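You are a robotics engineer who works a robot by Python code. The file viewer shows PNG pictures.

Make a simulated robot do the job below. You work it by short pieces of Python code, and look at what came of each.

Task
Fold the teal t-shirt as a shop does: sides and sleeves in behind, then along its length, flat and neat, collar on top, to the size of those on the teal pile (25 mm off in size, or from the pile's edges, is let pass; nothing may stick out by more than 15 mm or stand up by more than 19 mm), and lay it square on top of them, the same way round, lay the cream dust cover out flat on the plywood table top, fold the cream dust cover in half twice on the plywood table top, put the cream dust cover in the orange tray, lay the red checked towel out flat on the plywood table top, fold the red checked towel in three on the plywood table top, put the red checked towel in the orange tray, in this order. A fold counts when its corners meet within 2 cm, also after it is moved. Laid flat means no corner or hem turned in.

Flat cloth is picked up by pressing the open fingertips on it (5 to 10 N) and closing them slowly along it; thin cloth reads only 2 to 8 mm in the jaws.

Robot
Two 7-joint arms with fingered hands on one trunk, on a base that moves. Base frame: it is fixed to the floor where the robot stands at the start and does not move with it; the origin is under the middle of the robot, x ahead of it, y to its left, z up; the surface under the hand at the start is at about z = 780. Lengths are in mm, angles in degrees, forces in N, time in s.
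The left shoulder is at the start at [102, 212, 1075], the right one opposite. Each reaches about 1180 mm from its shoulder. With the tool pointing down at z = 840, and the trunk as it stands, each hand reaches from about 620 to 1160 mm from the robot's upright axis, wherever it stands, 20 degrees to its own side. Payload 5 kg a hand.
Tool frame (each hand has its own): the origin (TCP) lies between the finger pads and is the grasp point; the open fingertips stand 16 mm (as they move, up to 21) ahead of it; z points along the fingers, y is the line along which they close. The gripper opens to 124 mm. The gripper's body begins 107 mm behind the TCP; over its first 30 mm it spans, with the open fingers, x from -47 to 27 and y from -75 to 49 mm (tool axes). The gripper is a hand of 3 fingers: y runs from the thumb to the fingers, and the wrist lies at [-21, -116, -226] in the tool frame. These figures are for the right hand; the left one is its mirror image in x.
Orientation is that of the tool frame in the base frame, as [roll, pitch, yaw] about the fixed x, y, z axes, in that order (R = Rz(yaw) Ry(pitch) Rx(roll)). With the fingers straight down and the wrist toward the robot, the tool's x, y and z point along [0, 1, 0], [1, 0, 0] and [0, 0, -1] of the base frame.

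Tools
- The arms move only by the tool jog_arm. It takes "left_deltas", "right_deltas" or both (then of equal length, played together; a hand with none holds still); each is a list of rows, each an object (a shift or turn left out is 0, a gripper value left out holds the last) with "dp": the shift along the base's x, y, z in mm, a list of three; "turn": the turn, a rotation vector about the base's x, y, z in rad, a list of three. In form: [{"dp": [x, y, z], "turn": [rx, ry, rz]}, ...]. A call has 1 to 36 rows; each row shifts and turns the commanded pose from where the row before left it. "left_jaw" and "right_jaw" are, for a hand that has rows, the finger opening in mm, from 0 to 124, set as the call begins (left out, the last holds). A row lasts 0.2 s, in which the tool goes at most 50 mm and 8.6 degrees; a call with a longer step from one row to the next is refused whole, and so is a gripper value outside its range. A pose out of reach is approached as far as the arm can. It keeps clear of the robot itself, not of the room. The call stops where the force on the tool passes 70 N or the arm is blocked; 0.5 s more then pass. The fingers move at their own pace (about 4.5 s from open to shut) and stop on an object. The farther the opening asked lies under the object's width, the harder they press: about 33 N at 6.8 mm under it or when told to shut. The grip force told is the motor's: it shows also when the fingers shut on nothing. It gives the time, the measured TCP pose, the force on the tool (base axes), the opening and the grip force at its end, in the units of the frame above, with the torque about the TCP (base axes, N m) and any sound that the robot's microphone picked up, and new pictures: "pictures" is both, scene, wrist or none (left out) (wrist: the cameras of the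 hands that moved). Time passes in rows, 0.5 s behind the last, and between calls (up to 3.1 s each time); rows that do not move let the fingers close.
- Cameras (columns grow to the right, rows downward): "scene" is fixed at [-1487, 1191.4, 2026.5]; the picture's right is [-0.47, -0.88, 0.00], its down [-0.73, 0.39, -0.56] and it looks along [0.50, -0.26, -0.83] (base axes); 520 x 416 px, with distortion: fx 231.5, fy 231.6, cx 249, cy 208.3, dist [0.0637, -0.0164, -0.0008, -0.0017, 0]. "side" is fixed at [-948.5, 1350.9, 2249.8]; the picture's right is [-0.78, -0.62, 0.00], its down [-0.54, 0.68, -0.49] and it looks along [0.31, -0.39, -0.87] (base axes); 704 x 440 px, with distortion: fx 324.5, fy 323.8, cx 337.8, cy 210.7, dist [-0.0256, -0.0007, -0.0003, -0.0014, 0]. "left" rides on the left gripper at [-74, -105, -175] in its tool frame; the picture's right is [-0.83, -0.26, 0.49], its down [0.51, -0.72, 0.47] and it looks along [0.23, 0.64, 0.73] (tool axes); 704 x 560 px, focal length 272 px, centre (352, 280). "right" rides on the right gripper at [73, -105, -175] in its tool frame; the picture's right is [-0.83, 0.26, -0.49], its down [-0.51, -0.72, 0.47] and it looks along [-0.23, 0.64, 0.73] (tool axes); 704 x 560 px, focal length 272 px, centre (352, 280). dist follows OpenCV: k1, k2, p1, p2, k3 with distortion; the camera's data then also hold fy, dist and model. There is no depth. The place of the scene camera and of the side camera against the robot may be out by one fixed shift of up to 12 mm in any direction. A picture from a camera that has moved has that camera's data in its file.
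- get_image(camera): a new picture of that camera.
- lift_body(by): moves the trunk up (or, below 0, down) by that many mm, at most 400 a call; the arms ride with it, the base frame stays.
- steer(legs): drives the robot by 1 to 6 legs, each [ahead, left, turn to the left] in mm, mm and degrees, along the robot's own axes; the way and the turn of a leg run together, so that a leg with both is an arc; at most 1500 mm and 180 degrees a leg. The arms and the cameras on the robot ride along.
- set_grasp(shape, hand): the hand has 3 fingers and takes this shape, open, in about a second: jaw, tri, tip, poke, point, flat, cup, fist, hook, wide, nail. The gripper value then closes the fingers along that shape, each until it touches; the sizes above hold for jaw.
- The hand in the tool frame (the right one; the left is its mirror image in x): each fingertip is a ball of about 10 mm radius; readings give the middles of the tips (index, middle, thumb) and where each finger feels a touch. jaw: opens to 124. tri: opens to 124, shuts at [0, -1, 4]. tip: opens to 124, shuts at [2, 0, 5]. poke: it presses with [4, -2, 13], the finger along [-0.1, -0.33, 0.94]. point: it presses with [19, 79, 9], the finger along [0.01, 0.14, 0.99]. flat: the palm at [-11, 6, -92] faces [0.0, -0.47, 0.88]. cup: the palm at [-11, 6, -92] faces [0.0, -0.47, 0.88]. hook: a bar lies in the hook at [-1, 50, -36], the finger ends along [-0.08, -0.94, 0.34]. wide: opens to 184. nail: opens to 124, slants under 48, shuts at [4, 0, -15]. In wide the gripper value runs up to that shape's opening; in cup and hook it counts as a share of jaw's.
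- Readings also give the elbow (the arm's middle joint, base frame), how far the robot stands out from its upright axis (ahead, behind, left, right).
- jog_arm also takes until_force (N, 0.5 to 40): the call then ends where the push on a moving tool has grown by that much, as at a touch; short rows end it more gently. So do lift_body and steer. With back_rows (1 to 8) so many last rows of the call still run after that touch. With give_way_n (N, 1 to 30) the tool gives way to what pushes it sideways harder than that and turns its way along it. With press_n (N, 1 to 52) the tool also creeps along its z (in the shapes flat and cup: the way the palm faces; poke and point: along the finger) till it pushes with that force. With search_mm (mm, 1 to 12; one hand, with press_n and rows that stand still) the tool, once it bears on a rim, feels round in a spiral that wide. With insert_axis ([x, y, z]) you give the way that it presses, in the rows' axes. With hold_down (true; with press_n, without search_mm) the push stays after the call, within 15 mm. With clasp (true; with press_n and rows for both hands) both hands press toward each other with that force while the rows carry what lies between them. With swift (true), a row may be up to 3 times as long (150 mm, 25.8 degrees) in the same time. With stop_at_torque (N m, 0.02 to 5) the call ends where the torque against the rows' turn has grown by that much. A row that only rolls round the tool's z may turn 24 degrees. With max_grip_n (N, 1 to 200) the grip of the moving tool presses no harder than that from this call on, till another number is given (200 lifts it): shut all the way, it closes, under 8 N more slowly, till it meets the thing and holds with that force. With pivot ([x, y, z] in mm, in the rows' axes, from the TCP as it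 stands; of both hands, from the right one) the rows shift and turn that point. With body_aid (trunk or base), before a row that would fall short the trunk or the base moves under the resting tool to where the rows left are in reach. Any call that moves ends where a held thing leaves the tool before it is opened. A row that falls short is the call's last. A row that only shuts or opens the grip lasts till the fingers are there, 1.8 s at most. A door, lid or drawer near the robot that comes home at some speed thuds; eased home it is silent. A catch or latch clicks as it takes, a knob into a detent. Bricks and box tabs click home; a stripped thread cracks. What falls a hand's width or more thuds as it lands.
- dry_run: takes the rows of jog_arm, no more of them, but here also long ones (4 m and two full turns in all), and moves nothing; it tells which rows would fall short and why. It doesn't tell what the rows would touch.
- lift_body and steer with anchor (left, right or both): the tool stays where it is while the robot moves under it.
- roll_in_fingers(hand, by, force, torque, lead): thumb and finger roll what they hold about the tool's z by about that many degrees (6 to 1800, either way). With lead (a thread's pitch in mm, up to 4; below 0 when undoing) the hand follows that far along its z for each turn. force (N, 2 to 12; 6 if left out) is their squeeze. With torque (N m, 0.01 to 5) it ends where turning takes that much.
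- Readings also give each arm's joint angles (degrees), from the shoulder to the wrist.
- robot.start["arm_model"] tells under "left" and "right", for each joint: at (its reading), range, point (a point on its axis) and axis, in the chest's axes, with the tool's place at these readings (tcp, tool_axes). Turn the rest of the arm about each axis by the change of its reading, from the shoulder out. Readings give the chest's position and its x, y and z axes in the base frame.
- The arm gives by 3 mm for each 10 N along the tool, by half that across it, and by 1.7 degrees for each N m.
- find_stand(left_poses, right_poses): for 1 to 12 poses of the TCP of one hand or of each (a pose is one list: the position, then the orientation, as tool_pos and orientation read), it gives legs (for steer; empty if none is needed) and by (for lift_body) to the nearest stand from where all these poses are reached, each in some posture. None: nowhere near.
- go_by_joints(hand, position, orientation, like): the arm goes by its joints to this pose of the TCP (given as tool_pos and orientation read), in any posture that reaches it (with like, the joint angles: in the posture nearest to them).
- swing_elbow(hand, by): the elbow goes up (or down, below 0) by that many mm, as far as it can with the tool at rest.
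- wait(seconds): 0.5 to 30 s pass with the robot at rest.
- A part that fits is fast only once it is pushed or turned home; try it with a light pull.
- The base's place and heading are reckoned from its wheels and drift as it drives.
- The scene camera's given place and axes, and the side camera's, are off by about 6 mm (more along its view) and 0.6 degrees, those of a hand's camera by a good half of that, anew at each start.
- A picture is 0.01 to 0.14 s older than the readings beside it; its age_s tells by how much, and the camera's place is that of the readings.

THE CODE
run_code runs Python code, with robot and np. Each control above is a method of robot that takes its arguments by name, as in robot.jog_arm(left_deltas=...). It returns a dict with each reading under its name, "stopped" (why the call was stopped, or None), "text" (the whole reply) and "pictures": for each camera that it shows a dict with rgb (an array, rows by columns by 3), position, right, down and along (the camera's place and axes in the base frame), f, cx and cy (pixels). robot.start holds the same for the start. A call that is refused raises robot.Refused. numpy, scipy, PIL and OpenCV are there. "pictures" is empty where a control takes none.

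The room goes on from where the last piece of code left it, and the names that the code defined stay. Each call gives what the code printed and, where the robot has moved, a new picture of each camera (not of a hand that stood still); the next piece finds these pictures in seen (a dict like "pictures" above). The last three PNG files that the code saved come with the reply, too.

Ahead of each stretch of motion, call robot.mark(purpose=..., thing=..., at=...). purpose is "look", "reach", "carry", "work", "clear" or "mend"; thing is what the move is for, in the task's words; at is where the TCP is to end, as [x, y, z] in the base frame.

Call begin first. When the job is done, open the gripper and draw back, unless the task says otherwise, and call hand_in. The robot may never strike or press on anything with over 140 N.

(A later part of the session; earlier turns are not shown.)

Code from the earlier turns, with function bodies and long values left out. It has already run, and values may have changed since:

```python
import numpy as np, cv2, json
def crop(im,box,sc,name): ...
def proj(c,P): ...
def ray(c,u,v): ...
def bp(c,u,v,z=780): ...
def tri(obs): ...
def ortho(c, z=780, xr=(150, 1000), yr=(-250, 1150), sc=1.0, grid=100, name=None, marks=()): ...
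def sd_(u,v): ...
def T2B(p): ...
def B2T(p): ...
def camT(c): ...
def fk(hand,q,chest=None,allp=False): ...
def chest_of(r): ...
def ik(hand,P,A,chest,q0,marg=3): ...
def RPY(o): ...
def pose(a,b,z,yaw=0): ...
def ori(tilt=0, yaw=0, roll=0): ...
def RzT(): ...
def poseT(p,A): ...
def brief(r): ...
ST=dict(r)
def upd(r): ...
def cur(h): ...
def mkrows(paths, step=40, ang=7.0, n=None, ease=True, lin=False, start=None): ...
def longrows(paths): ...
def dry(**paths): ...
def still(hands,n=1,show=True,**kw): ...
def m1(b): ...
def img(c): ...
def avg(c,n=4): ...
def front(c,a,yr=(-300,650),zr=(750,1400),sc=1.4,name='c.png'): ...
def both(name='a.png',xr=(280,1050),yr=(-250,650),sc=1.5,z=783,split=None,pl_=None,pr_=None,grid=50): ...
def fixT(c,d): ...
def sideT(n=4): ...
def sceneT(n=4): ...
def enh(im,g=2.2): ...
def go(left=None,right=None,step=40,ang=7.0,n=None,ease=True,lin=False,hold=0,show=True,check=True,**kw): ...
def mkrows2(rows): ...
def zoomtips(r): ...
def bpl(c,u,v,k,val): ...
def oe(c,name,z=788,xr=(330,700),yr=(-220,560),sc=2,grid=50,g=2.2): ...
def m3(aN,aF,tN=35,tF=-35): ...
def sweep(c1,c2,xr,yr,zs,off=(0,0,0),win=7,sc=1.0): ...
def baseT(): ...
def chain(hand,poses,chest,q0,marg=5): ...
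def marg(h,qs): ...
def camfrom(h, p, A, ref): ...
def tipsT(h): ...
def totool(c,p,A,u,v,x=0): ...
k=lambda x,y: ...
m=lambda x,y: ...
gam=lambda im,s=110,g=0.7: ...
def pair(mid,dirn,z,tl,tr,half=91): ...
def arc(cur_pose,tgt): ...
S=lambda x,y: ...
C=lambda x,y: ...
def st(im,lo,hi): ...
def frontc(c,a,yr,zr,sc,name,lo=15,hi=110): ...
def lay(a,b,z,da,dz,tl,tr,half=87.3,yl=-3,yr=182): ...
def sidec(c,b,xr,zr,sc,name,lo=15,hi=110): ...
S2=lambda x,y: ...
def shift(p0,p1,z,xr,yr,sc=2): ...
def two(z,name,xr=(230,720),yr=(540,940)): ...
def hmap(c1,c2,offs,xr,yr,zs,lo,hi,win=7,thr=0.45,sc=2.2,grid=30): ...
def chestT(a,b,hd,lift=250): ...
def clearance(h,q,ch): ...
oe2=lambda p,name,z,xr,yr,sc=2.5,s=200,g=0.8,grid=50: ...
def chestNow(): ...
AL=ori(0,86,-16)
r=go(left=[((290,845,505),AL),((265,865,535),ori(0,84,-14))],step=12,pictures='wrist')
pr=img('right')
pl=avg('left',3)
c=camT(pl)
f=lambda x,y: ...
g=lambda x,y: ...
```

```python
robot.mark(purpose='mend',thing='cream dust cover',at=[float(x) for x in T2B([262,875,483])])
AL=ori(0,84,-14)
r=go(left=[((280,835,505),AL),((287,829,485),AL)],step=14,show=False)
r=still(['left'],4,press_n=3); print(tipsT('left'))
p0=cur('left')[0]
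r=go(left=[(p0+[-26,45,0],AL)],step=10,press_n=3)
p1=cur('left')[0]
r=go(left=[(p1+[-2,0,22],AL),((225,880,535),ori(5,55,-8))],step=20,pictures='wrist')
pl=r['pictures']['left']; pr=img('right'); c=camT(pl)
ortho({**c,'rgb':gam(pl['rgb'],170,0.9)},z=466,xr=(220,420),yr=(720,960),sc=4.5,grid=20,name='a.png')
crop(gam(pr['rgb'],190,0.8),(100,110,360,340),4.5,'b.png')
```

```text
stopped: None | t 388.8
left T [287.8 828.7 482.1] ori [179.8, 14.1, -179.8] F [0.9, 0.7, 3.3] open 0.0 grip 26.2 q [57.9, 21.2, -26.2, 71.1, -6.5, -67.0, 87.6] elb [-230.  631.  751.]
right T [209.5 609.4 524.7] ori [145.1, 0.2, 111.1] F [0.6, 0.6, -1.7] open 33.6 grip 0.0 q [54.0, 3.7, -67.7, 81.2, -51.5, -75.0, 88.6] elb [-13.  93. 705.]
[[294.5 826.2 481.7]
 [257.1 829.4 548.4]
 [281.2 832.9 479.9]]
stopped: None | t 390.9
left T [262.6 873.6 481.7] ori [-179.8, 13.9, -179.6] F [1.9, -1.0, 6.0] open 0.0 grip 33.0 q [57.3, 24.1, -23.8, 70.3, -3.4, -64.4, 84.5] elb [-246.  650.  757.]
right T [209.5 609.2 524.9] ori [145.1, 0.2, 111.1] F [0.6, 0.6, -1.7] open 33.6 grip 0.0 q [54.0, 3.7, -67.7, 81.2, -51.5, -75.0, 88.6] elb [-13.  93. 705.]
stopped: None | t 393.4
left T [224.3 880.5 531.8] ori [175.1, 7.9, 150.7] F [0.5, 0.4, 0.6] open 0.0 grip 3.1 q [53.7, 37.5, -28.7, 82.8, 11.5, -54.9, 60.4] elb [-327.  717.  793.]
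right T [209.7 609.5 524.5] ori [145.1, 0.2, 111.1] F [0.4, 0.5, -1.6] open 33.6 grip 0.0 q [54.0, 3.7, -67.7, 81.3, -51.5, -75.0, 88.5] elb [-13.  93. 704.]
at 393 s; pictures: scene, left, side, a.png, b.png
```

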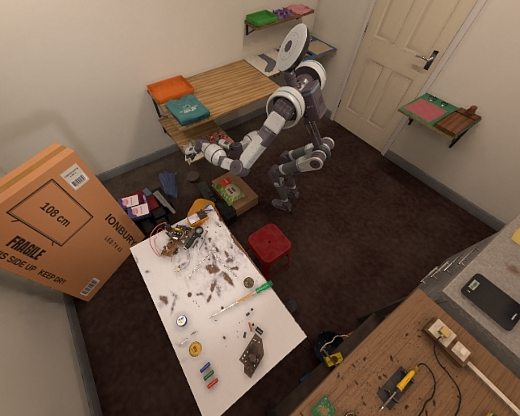

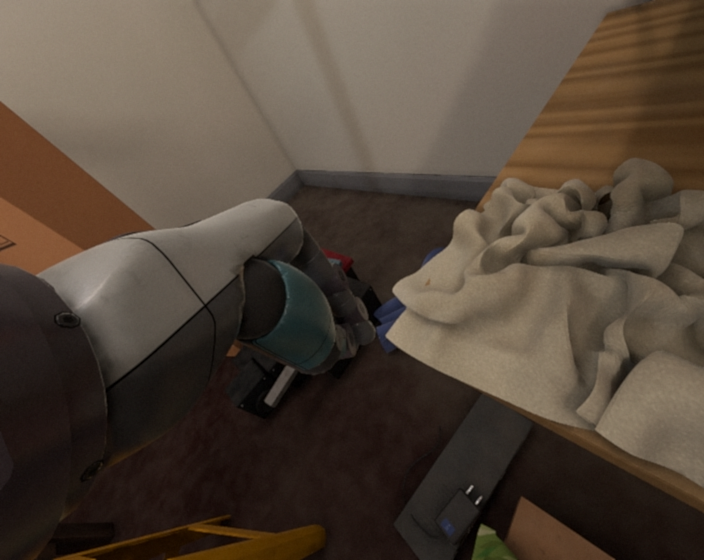

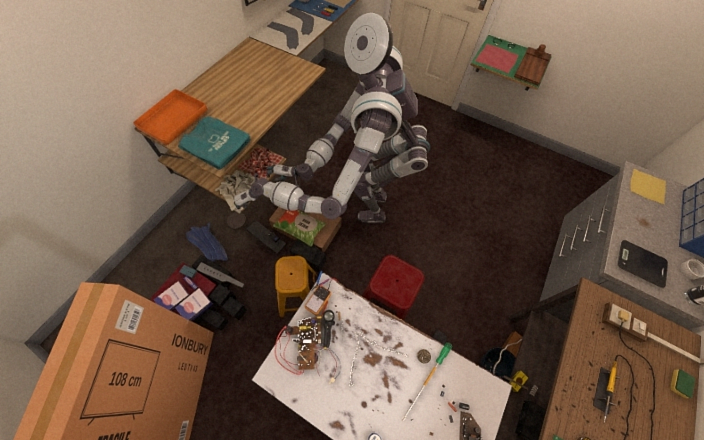

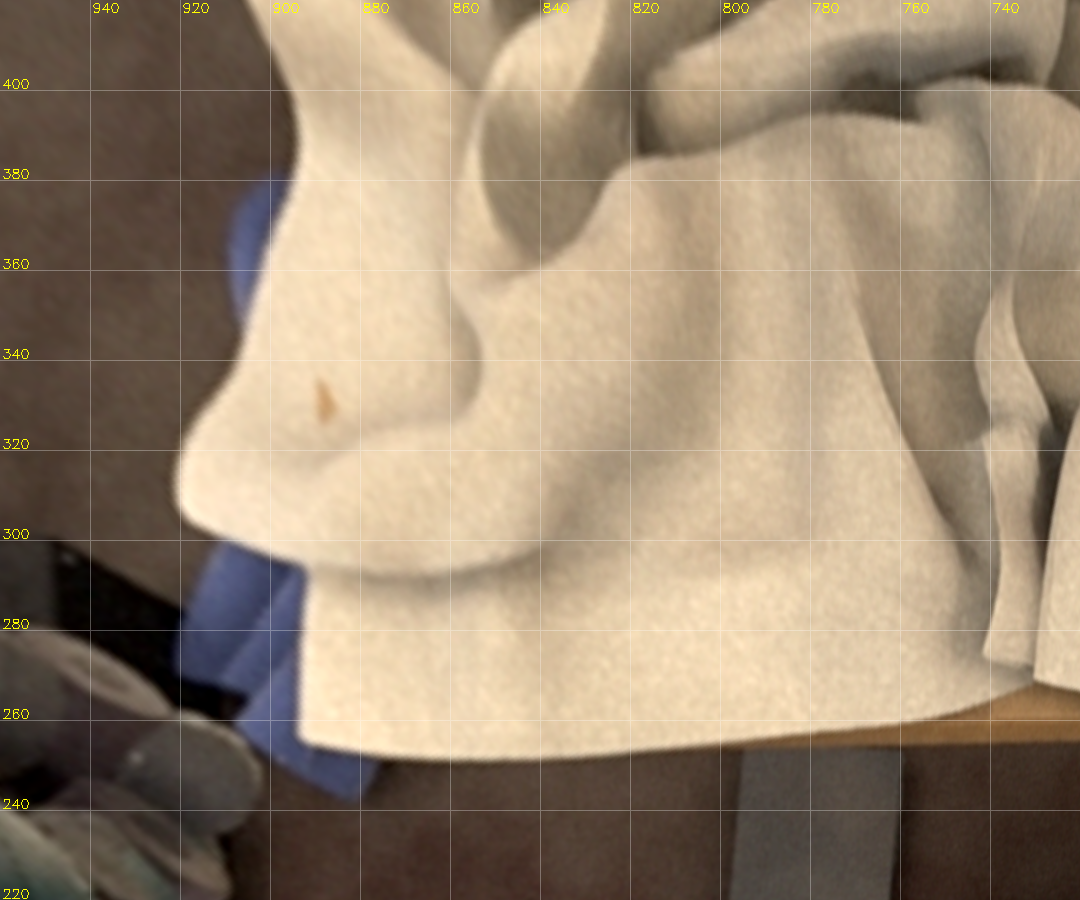

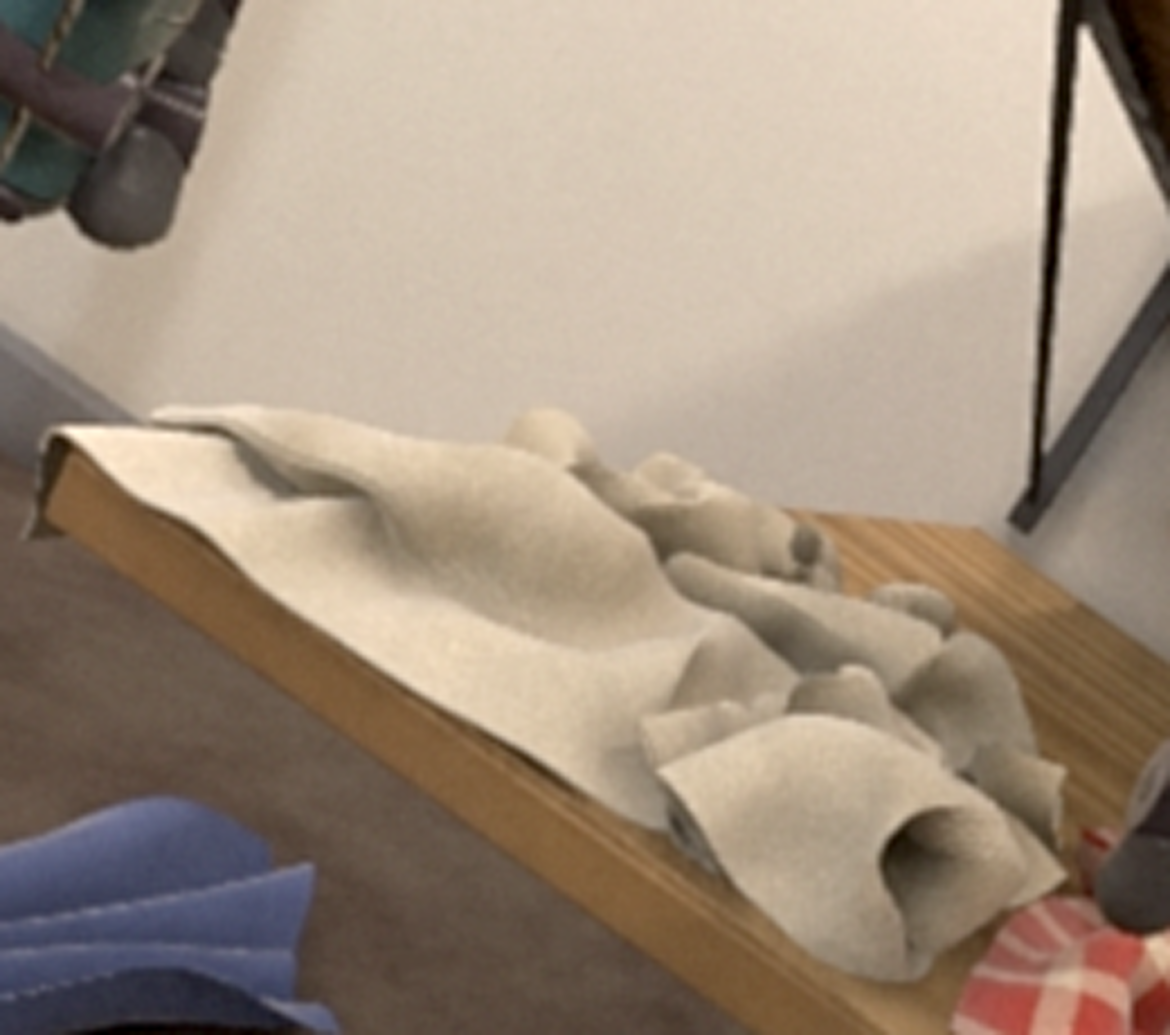

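```python
AL=ori(0,84,-14)
r=go(left=[((255,855,505),ori(2,75,-12)),((270,843,484),AL)],step=16,show=False)
r=still(['left'],3,press_n=3,show=False); print(tipsT('left'))
p0=cur('left')[0]
r=go(left=[(p0+[0,36,0],AL)],step=10,press_n=3,show=False)
p1=cur('left')[0]
r=go(left=[(p1+[-3,0,22],AL),((215,885,505),ori(0,88,-28))],step=20,show=False)
upd(robot.set_grasp(shape='jaw',hand='left'))
robot.mark(purpose='reach',thing='cream dust cover',at=[float(x) for x in T2B([272,892,412])])
AF=ori(0,90,-55)
r=go(left=[((190,890,470),ori(0,90,-42)),((205,892,432),AF)],step=9,ang=3,left_jaw=50,pictures='wrist')
pl=r['pictures']['left']; pr=img('right'); print(tipsT('left'))
crop(gam(pl['rgb'],170,0.8),(270,200,560,480),4,'a.png')
crop(gam(pr['rgb'],190,0.8),(40,110,360,340),3.5,'b.png')
```

```text
[[276.2 832.  485.4]
 [242.  845.4 546.6]
 [262.1 847.8 481.8]]
stopped: None | t 404.7
left T [205.3 890.5 431.3] ori [-179.3, 55.1, -173.2] F [-0.2, 0.3, 0.3] open 48.6 grip 0.2 q [38.8, 16.7, -1.0, 68.2, -22.5, -16.1, 111.7] elb [-344.  554.  694.]
right T [209.7 609.6 524.6] ori [145.1, 0.2, 111.1] F [0.5, 0.4, -1.7] open 33.6 grip 0.1 q [54.1, 3.7, -67.7, 81.4, -51.4, -75.1, 88.5] elb [-13.  93. 704.]
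[[213.9 924.  434.9]
 [200.8 925.5 414.9]
 [208.8 855.4 429.7]]
at 405 s; pictures: scene, left, side, a.png, b.png
```

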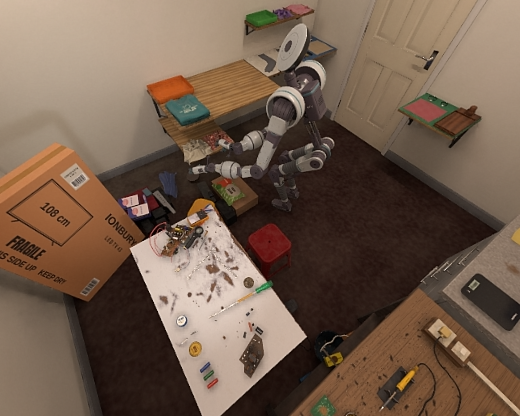

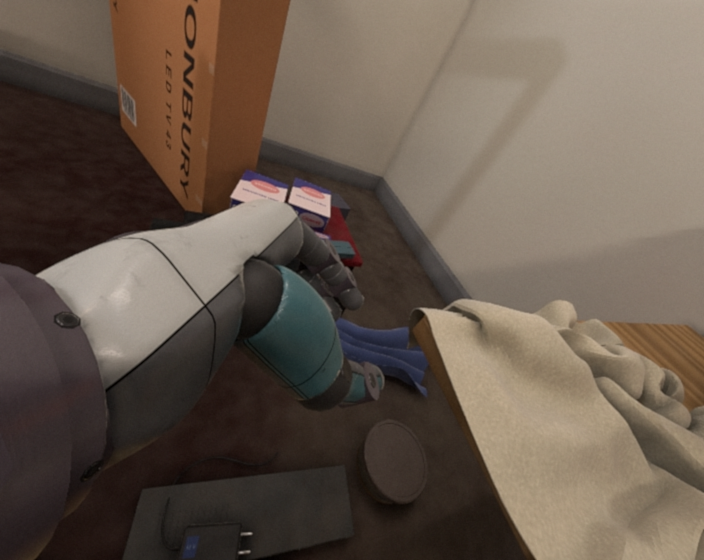

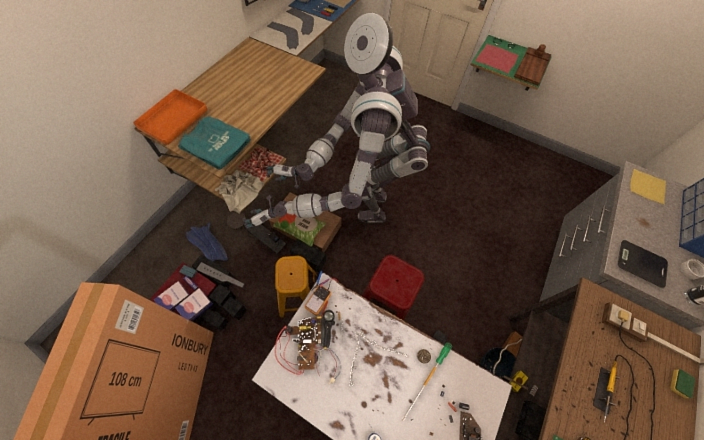

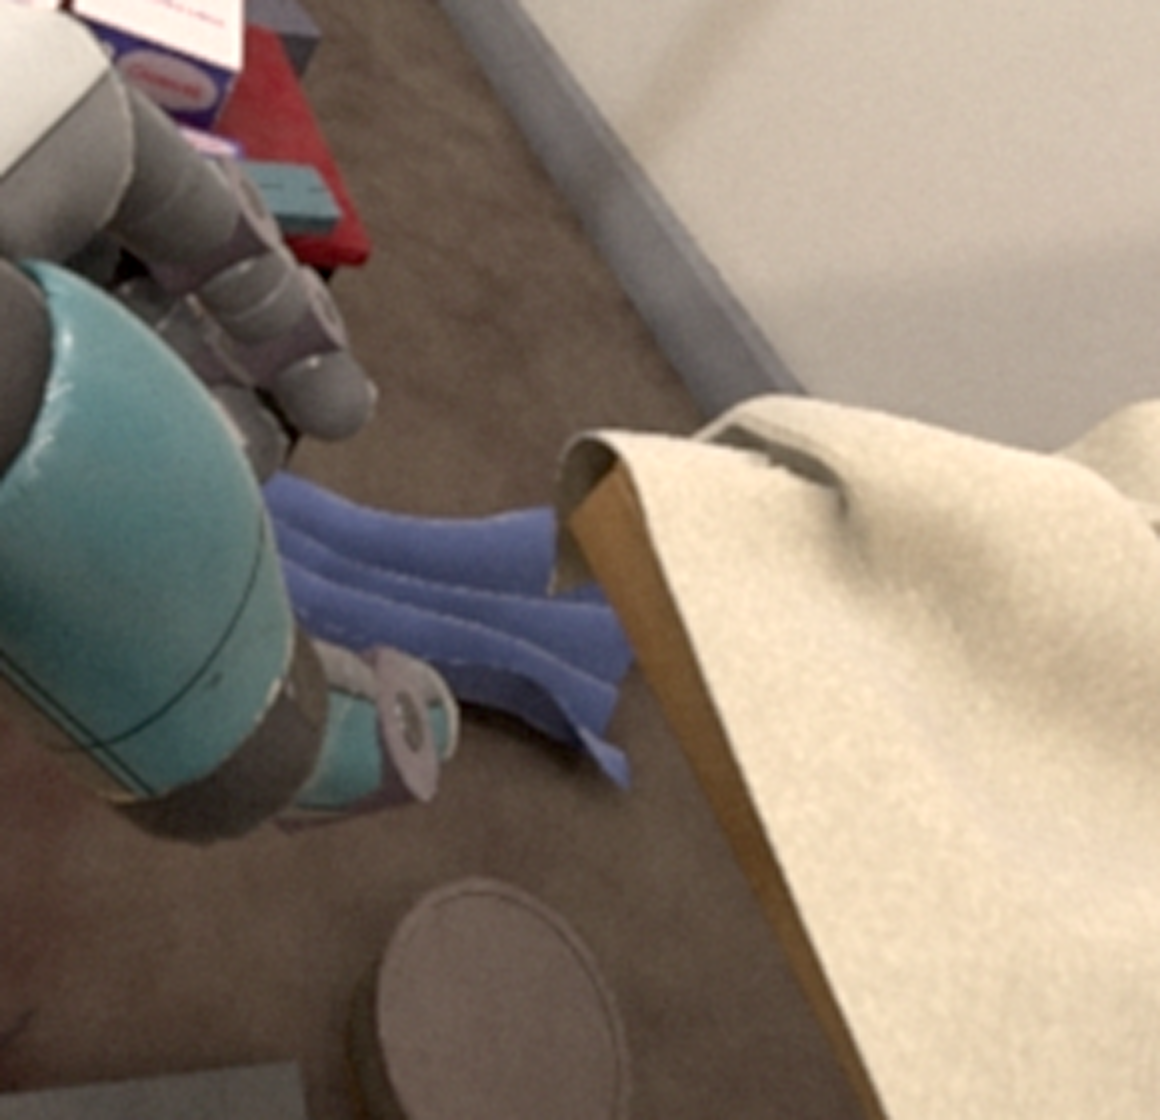

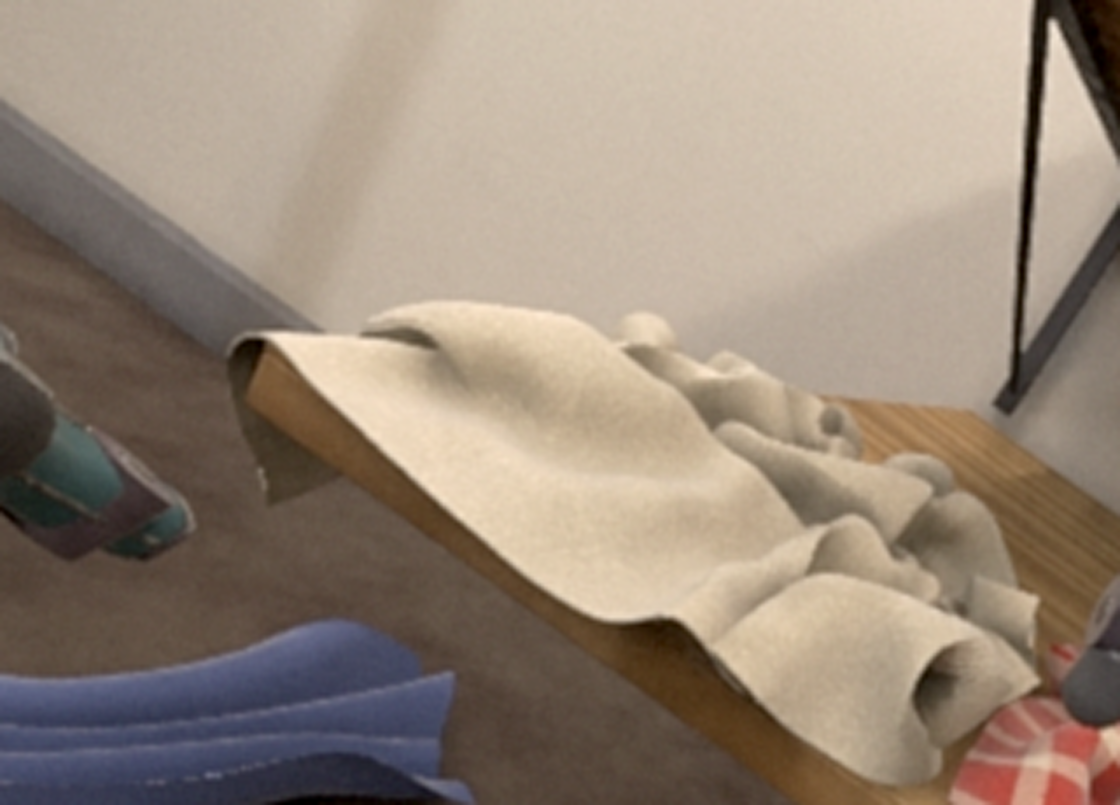

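```python
c=camT(pl); f=lambda x,y:(270+x/4,200+y/4); g=lambda x,y:(40+x/3.5,110+y/3.5)
for n,u,v in[('cloth corner',(551,594),(269,504)),('board top corner',(615,463),(266,343)),('board low corner',(568,520),(245,400)),('hem outer',(560,468),(229,360))]:
    print(n,*tri([(c,*f(*u)),(camT(pr),*g(*v))]), bpl(pl,*f(*u),1,891))
print('thumb tip by right cam',np.round(proj(camT(pr),tipsT('left')[2])),g(172,525))
print('side edge',bpl(pr,*g(340,472),1,890),bpl(pr,*g(269,504),1,890),bpl(pl,*f(598,583),1,891))
```

```text
cloth corner [306.47297739 903.82665367 385.45361404] [array([3. , 0.4]), array([-3.3,  0.4])] [280. 891. 409.]
board top corner [271.13844299 893.79986165 456.80811763] [array([4.4, 0.3]), array([-4.2,  0.4])] [262. 891. 460.]
board low corner [271.21928021 892.82024515 436.81119968] [array([3.7, 0.5]), array([-3.9,  0.3])] [264. 891. 440.]
hem outer [266.29377147 898.96532855 447.13787329] [array([5. , 0.7]), array([-5.3,  0.2])] [249. 891. 458.]
thumb tip by right cam [ 64. 255.] (89.14285714285714, 260.0)
side edge [317. 890. 409.] [295. 890. 397.] [291. 891. 414.]
at 405 s; pictures: none, as the robot has not moved
```

```python
for lam in(78,74,70):
    AF=ori(0,90,-lam); t=dry(left=[((225,893,424),AF),((277,893,423),AF)])
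    if t.startswith('every'): break
r=go(left=[((225,893,424),AF),((277,893,423),AF)],step=12,ang=5,left_jaw=32,pictures='wrist')
pl=r['pictures']['left']; pr=img('right'); print(lam,tipsT('left'))
crop(gam(pl['rgb'],170,0.8),(290,250,470,430),6,'a.png')
crop(gam(pr['rgb'],190,0.8),(40,170,200,310),7,'b.png')
```

```text
every row is in reach
left fingertips at the last pose, as now bent (base frame): [[179.0, 953.0, 430.0], [174.0, 954.0, 407.0], [185.0, 884.0, 422.0]]
stopped: None | t 408.4
left T [276.7 893.9 423.3] ori [179.6, 77.9, -173.6] F [0.3, 0.6, -0.1] open 33.0 grip 0.1 q [52.6, 11.6, -0.8, 36.8, 19.1, 23.2, 77.7] elb [-229.  563.  718.]
right T [209.6 609.6 524.5] ori [145.1, 0.2, 111.1] F [0.6, 0.4, -1.5] open 33.6 grip 0.0 q [54.0, 3.7, -67.7, 81.3, -51.5, -75.0, 88.6] elb [-13.  93. 704.]
78 [[283.  919.8 430.2]
 [278.1 919.6 407.1]
 [279.7 866.4 422.5]]
at 408 s; pictures: scene, left, side, a.png, b.png
```

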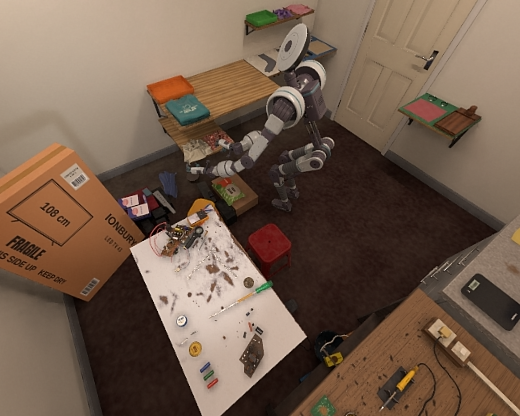

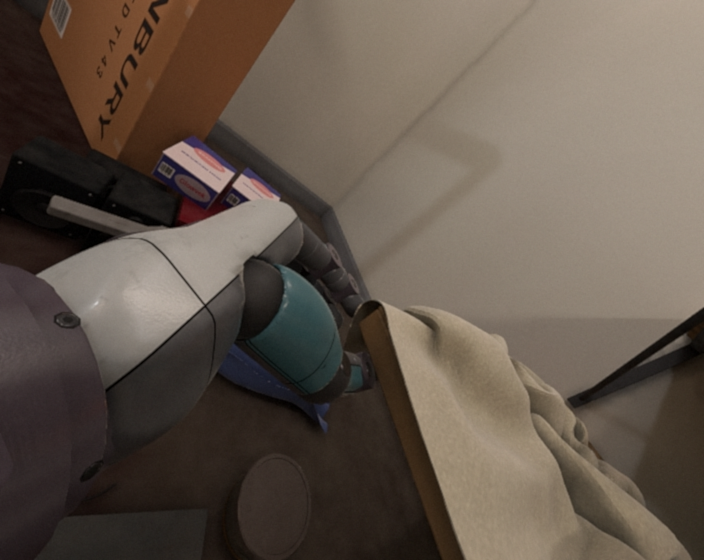

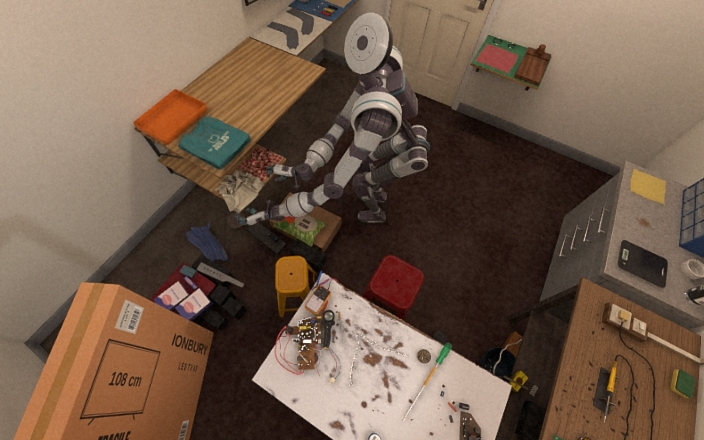

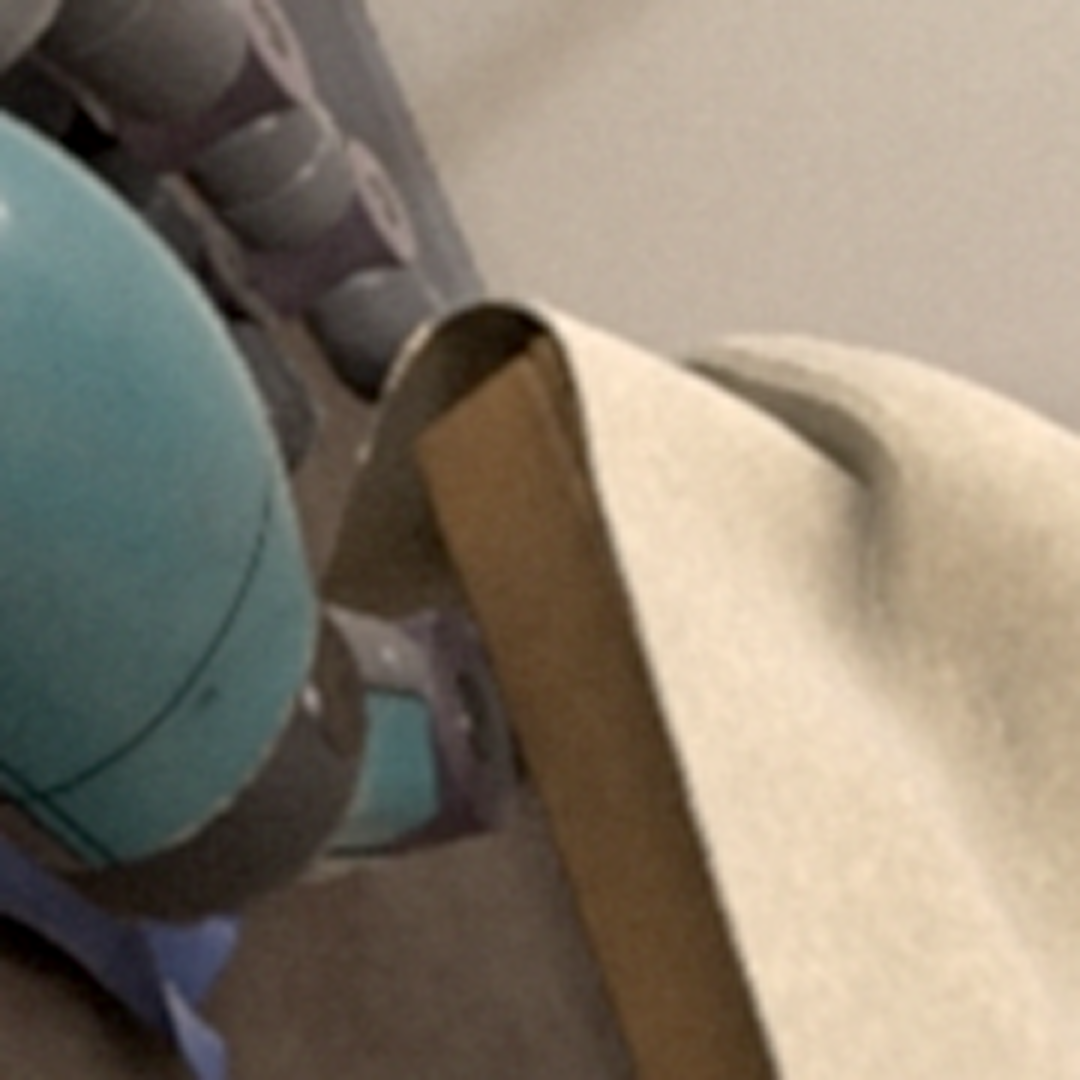

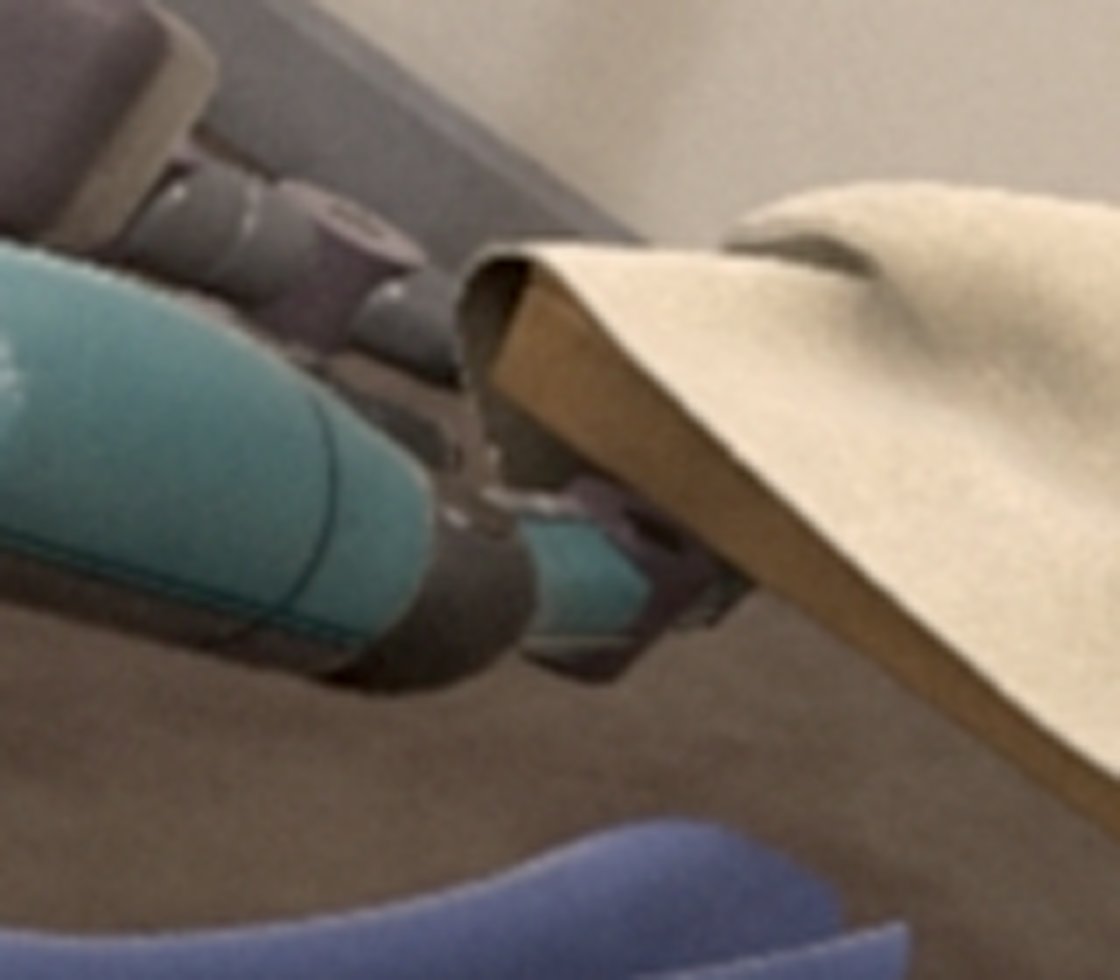

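```python
c2=camT(pl); f2=lambda x,y:(290+x/6,250+y/6)
for n,u,v in[('cloth corner',(551,594),(322,600)),('board top',(615,463),(530,350)),('board low',(568,520),(416,440))]:
    print(n,*tri([(c,*f(*u)),(c2,*f2(*v))]))
print([bpl(pl,*f2(*u),1,893) for u in[(322,600),(400,612),(450,603),(360,470),(385,390)]])
```

```text
cloth corner [272.33582374 884.96070738 418.00677934] [array([1.2, 0.9]), array([-1.2, -1.3])]
board top [257.29802647 886.07793332 465.3620935 ] [array([1.7, 1.2]), array([-1.7, -1.7])]
board low [255.29087759 883.8708473  449.1457113 ] [array([1.5, 1. ]), array([-1.5, -1.5])]
[array([287., 893., 407.]), array([302., 893., 410.]), array([308., 893., 414.]), array([268., 893., 433.]), array([259., 893., 446.])]
at 408 s; pictures: none, as the robot has not moved
```

```python
r=go(left=[((284,893,424),AF)],n=2,ease=False,hold=8,left_jaw=0); print(ST['left_fingertips'])
robot.mark(purpose='carry',thing='cream dust cover',at=[float(x) for x in T2B([190,900,600])])
r=go(left=[((275,915,428),AF),((250,925,470),ori(0,90,-66)),((215,915,530),ori(5,85,-50))],step=14,ang=5,pictures='wrist')
pl=r['pictures']['left']; pr=img('right')
crop(gam(pl['rgb'],170,0.8),(290,250,600,530),4,'a.png')
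crop(gam(pr['rgb'],190,0.8),(0,60,360,360),3.3,'b.png')
```

```text
stopped: None | t 410.9
left T [283.6 892.7 424.1] ori [179.5, 77.9, -174.2] F [-0.4, 1.0, 0.3] open 0.0 grip 15.2 q [53.6, 11.7, -1.6, 35.5, 18.8, 23.6, 78.2] elb [-222.  566.  721.]
right T [209.7 609.6 524.5] ori [145.1, 0.3, 111.1] F [0.6, 0.4, -1.4] open 33.6 grip 0.1 q [54.0, 3.7, -67.7, 81.3, -51.5, -75.0, 88.6] elb [-13.  93. 704.]
[[-9.2, 4.6, 5.8], [15.5, 0.7, 4.0], [-0.4, -11.1, 5.1]]
stopped: None | t 414.1
left T [215.1 915.3 530.2] ori [172.9, 49.9, 175.7] F [0.2, 1.2, 0.1] open 0.0 grip 32.7 q [40.1, 10.2, 13.5, 80.5, 6.0, -27.3, 61.9] elb [-316.  518.  686.]
right T [209.7 609.6 524.5] ori [145.1, 0.2, 111.1] F [0.6, 0.4, -1.4] open 33.6 grip 0.1 q [54.0, 3.7, -67.7, 81.3, -51.5, -75.0, 88.6] elb [-13.  93. 704.]
at 415 s; pictures: scene, left, side, a.png, b.png
```

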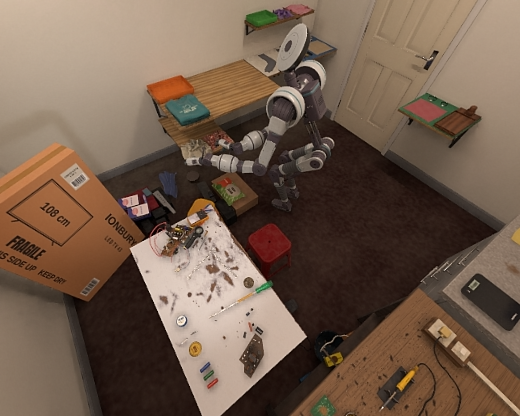

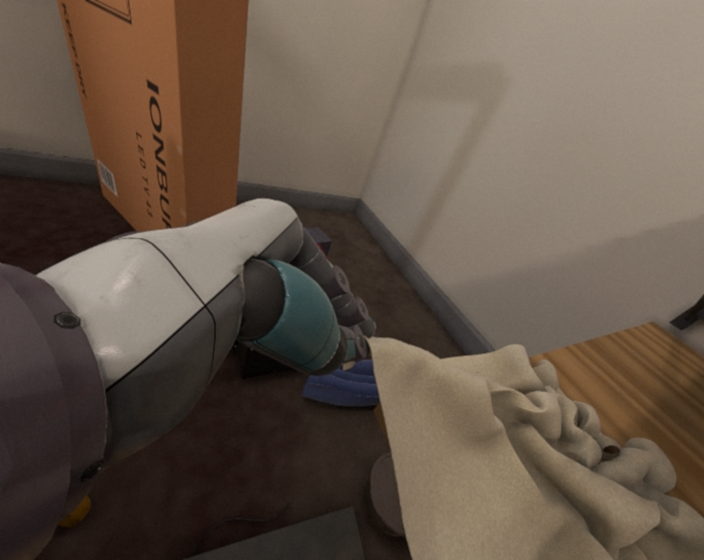

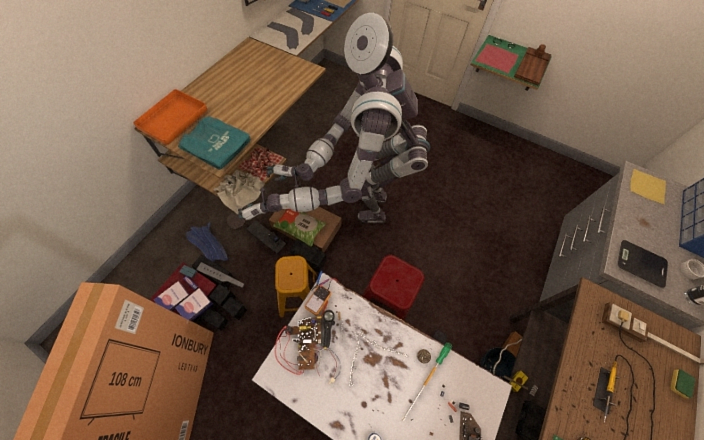

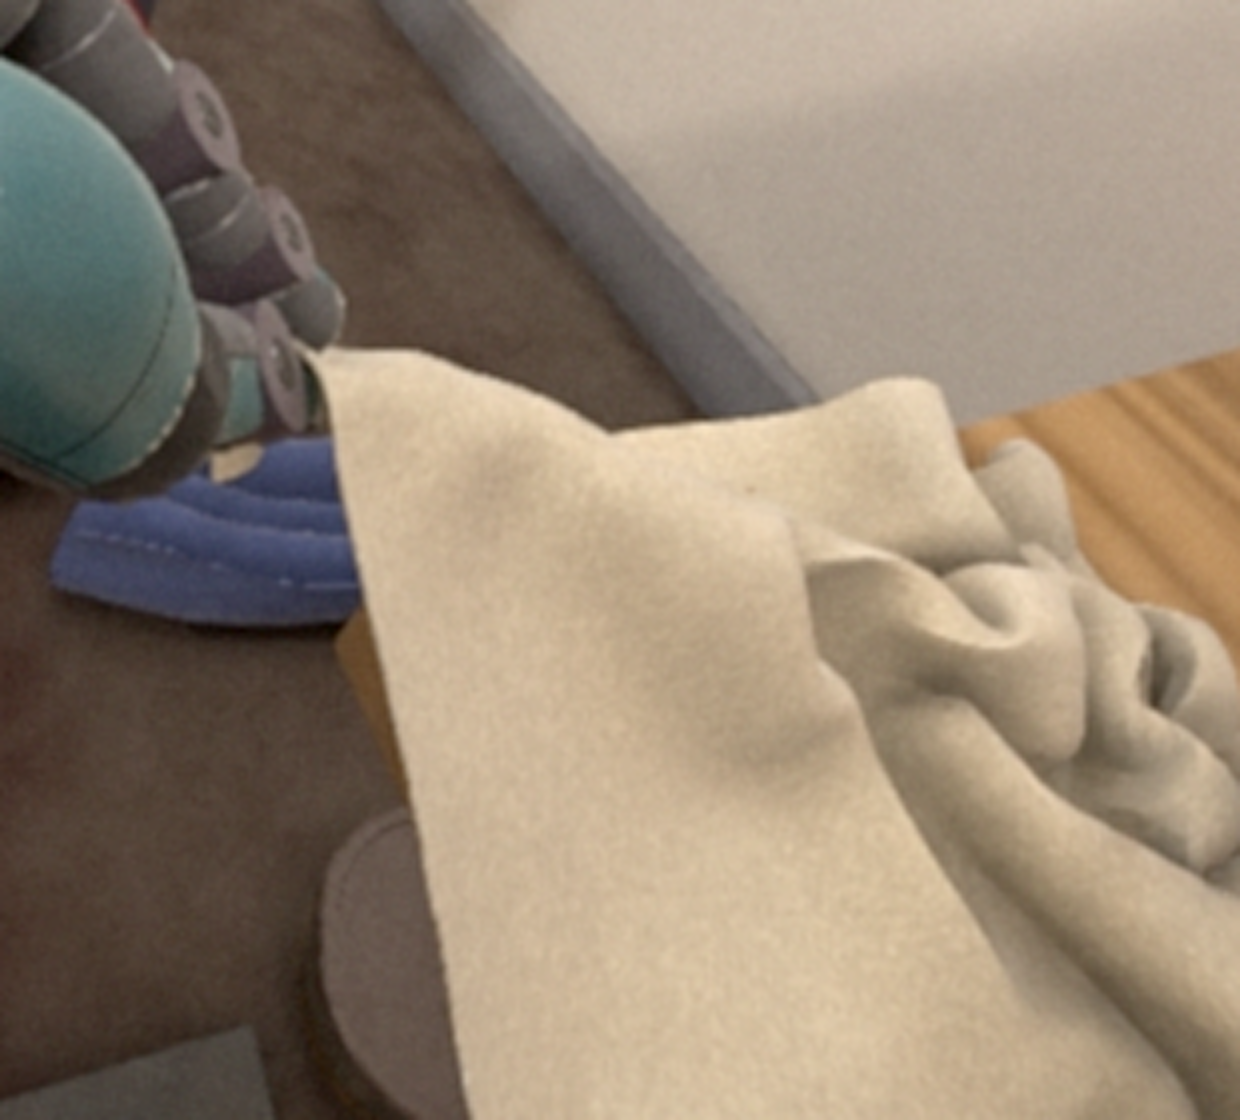

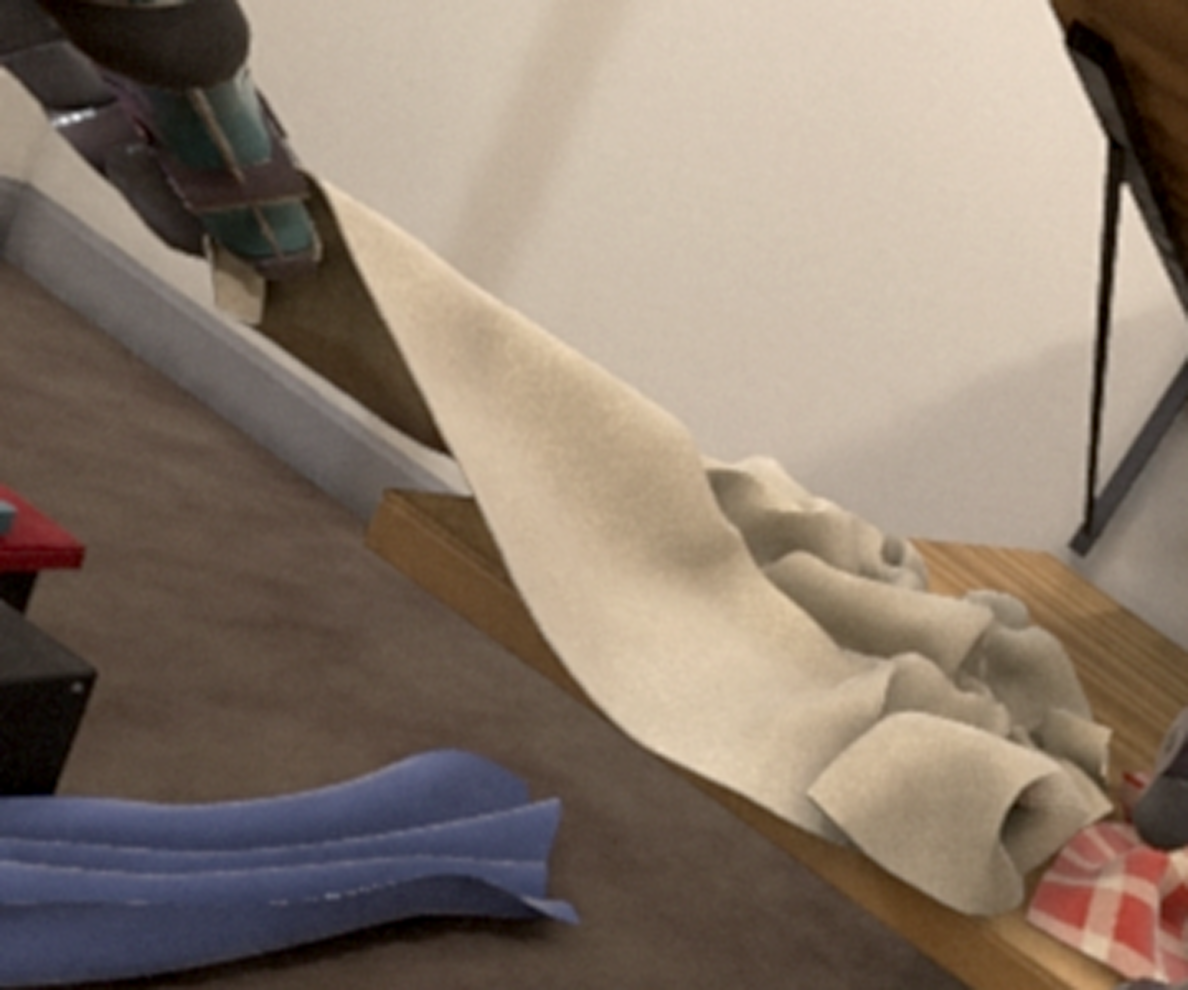

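```python
print(np.round(ori(0,0,-39),2),np.round(ori(0,0,39),2))
r=go(left=[((170,925,590),ori(8,60,-40)),((120,935,660),ori(10,35,-25))],step=18,ang=6,pictures='wrist')
pl=r['pictures']['left']; pr=img('right')
crop(gam(pl['rgb'],170,0.8),(290,150,704,560),2.6,'a.png')
crop(gam(pr['rgb'],190,0.8),(40,60,400,380),3.3,'b.png')
```

```text
[[ 0.    1.    0.  ]
 [ 0.78  0.   -0.63]
 [-0.63  0.   -0.78]] [[ 0.    1.    0.  ]
 [ 0.78  0.    0.63]
 [ 0.63  0.   -0.78]]
stopped: None | t 421.4
left T [119.6 934.6 659. ] ori [168.9, 24.5, 126.6] F [0.4, 0.9, -0.1] open 0.0 grip 32.9 q [41.0, 61.6, -19.6, 90.8, 70.1, -28.9, 20.5] elb [-477.  798.  917.]
right T [209.6 609.6 524.5] ori [145.1, 0.2, 111.1] F [0.5, 0.4, -1.6] open 33.6 grip 0.1 q [54.0, 3.6, -67.8, 81.2, -51.5, -75.0, 88.6] elb [-14.  93. 705.]
at 422 s; pictures: scene, left, side, a.png, b.png
```

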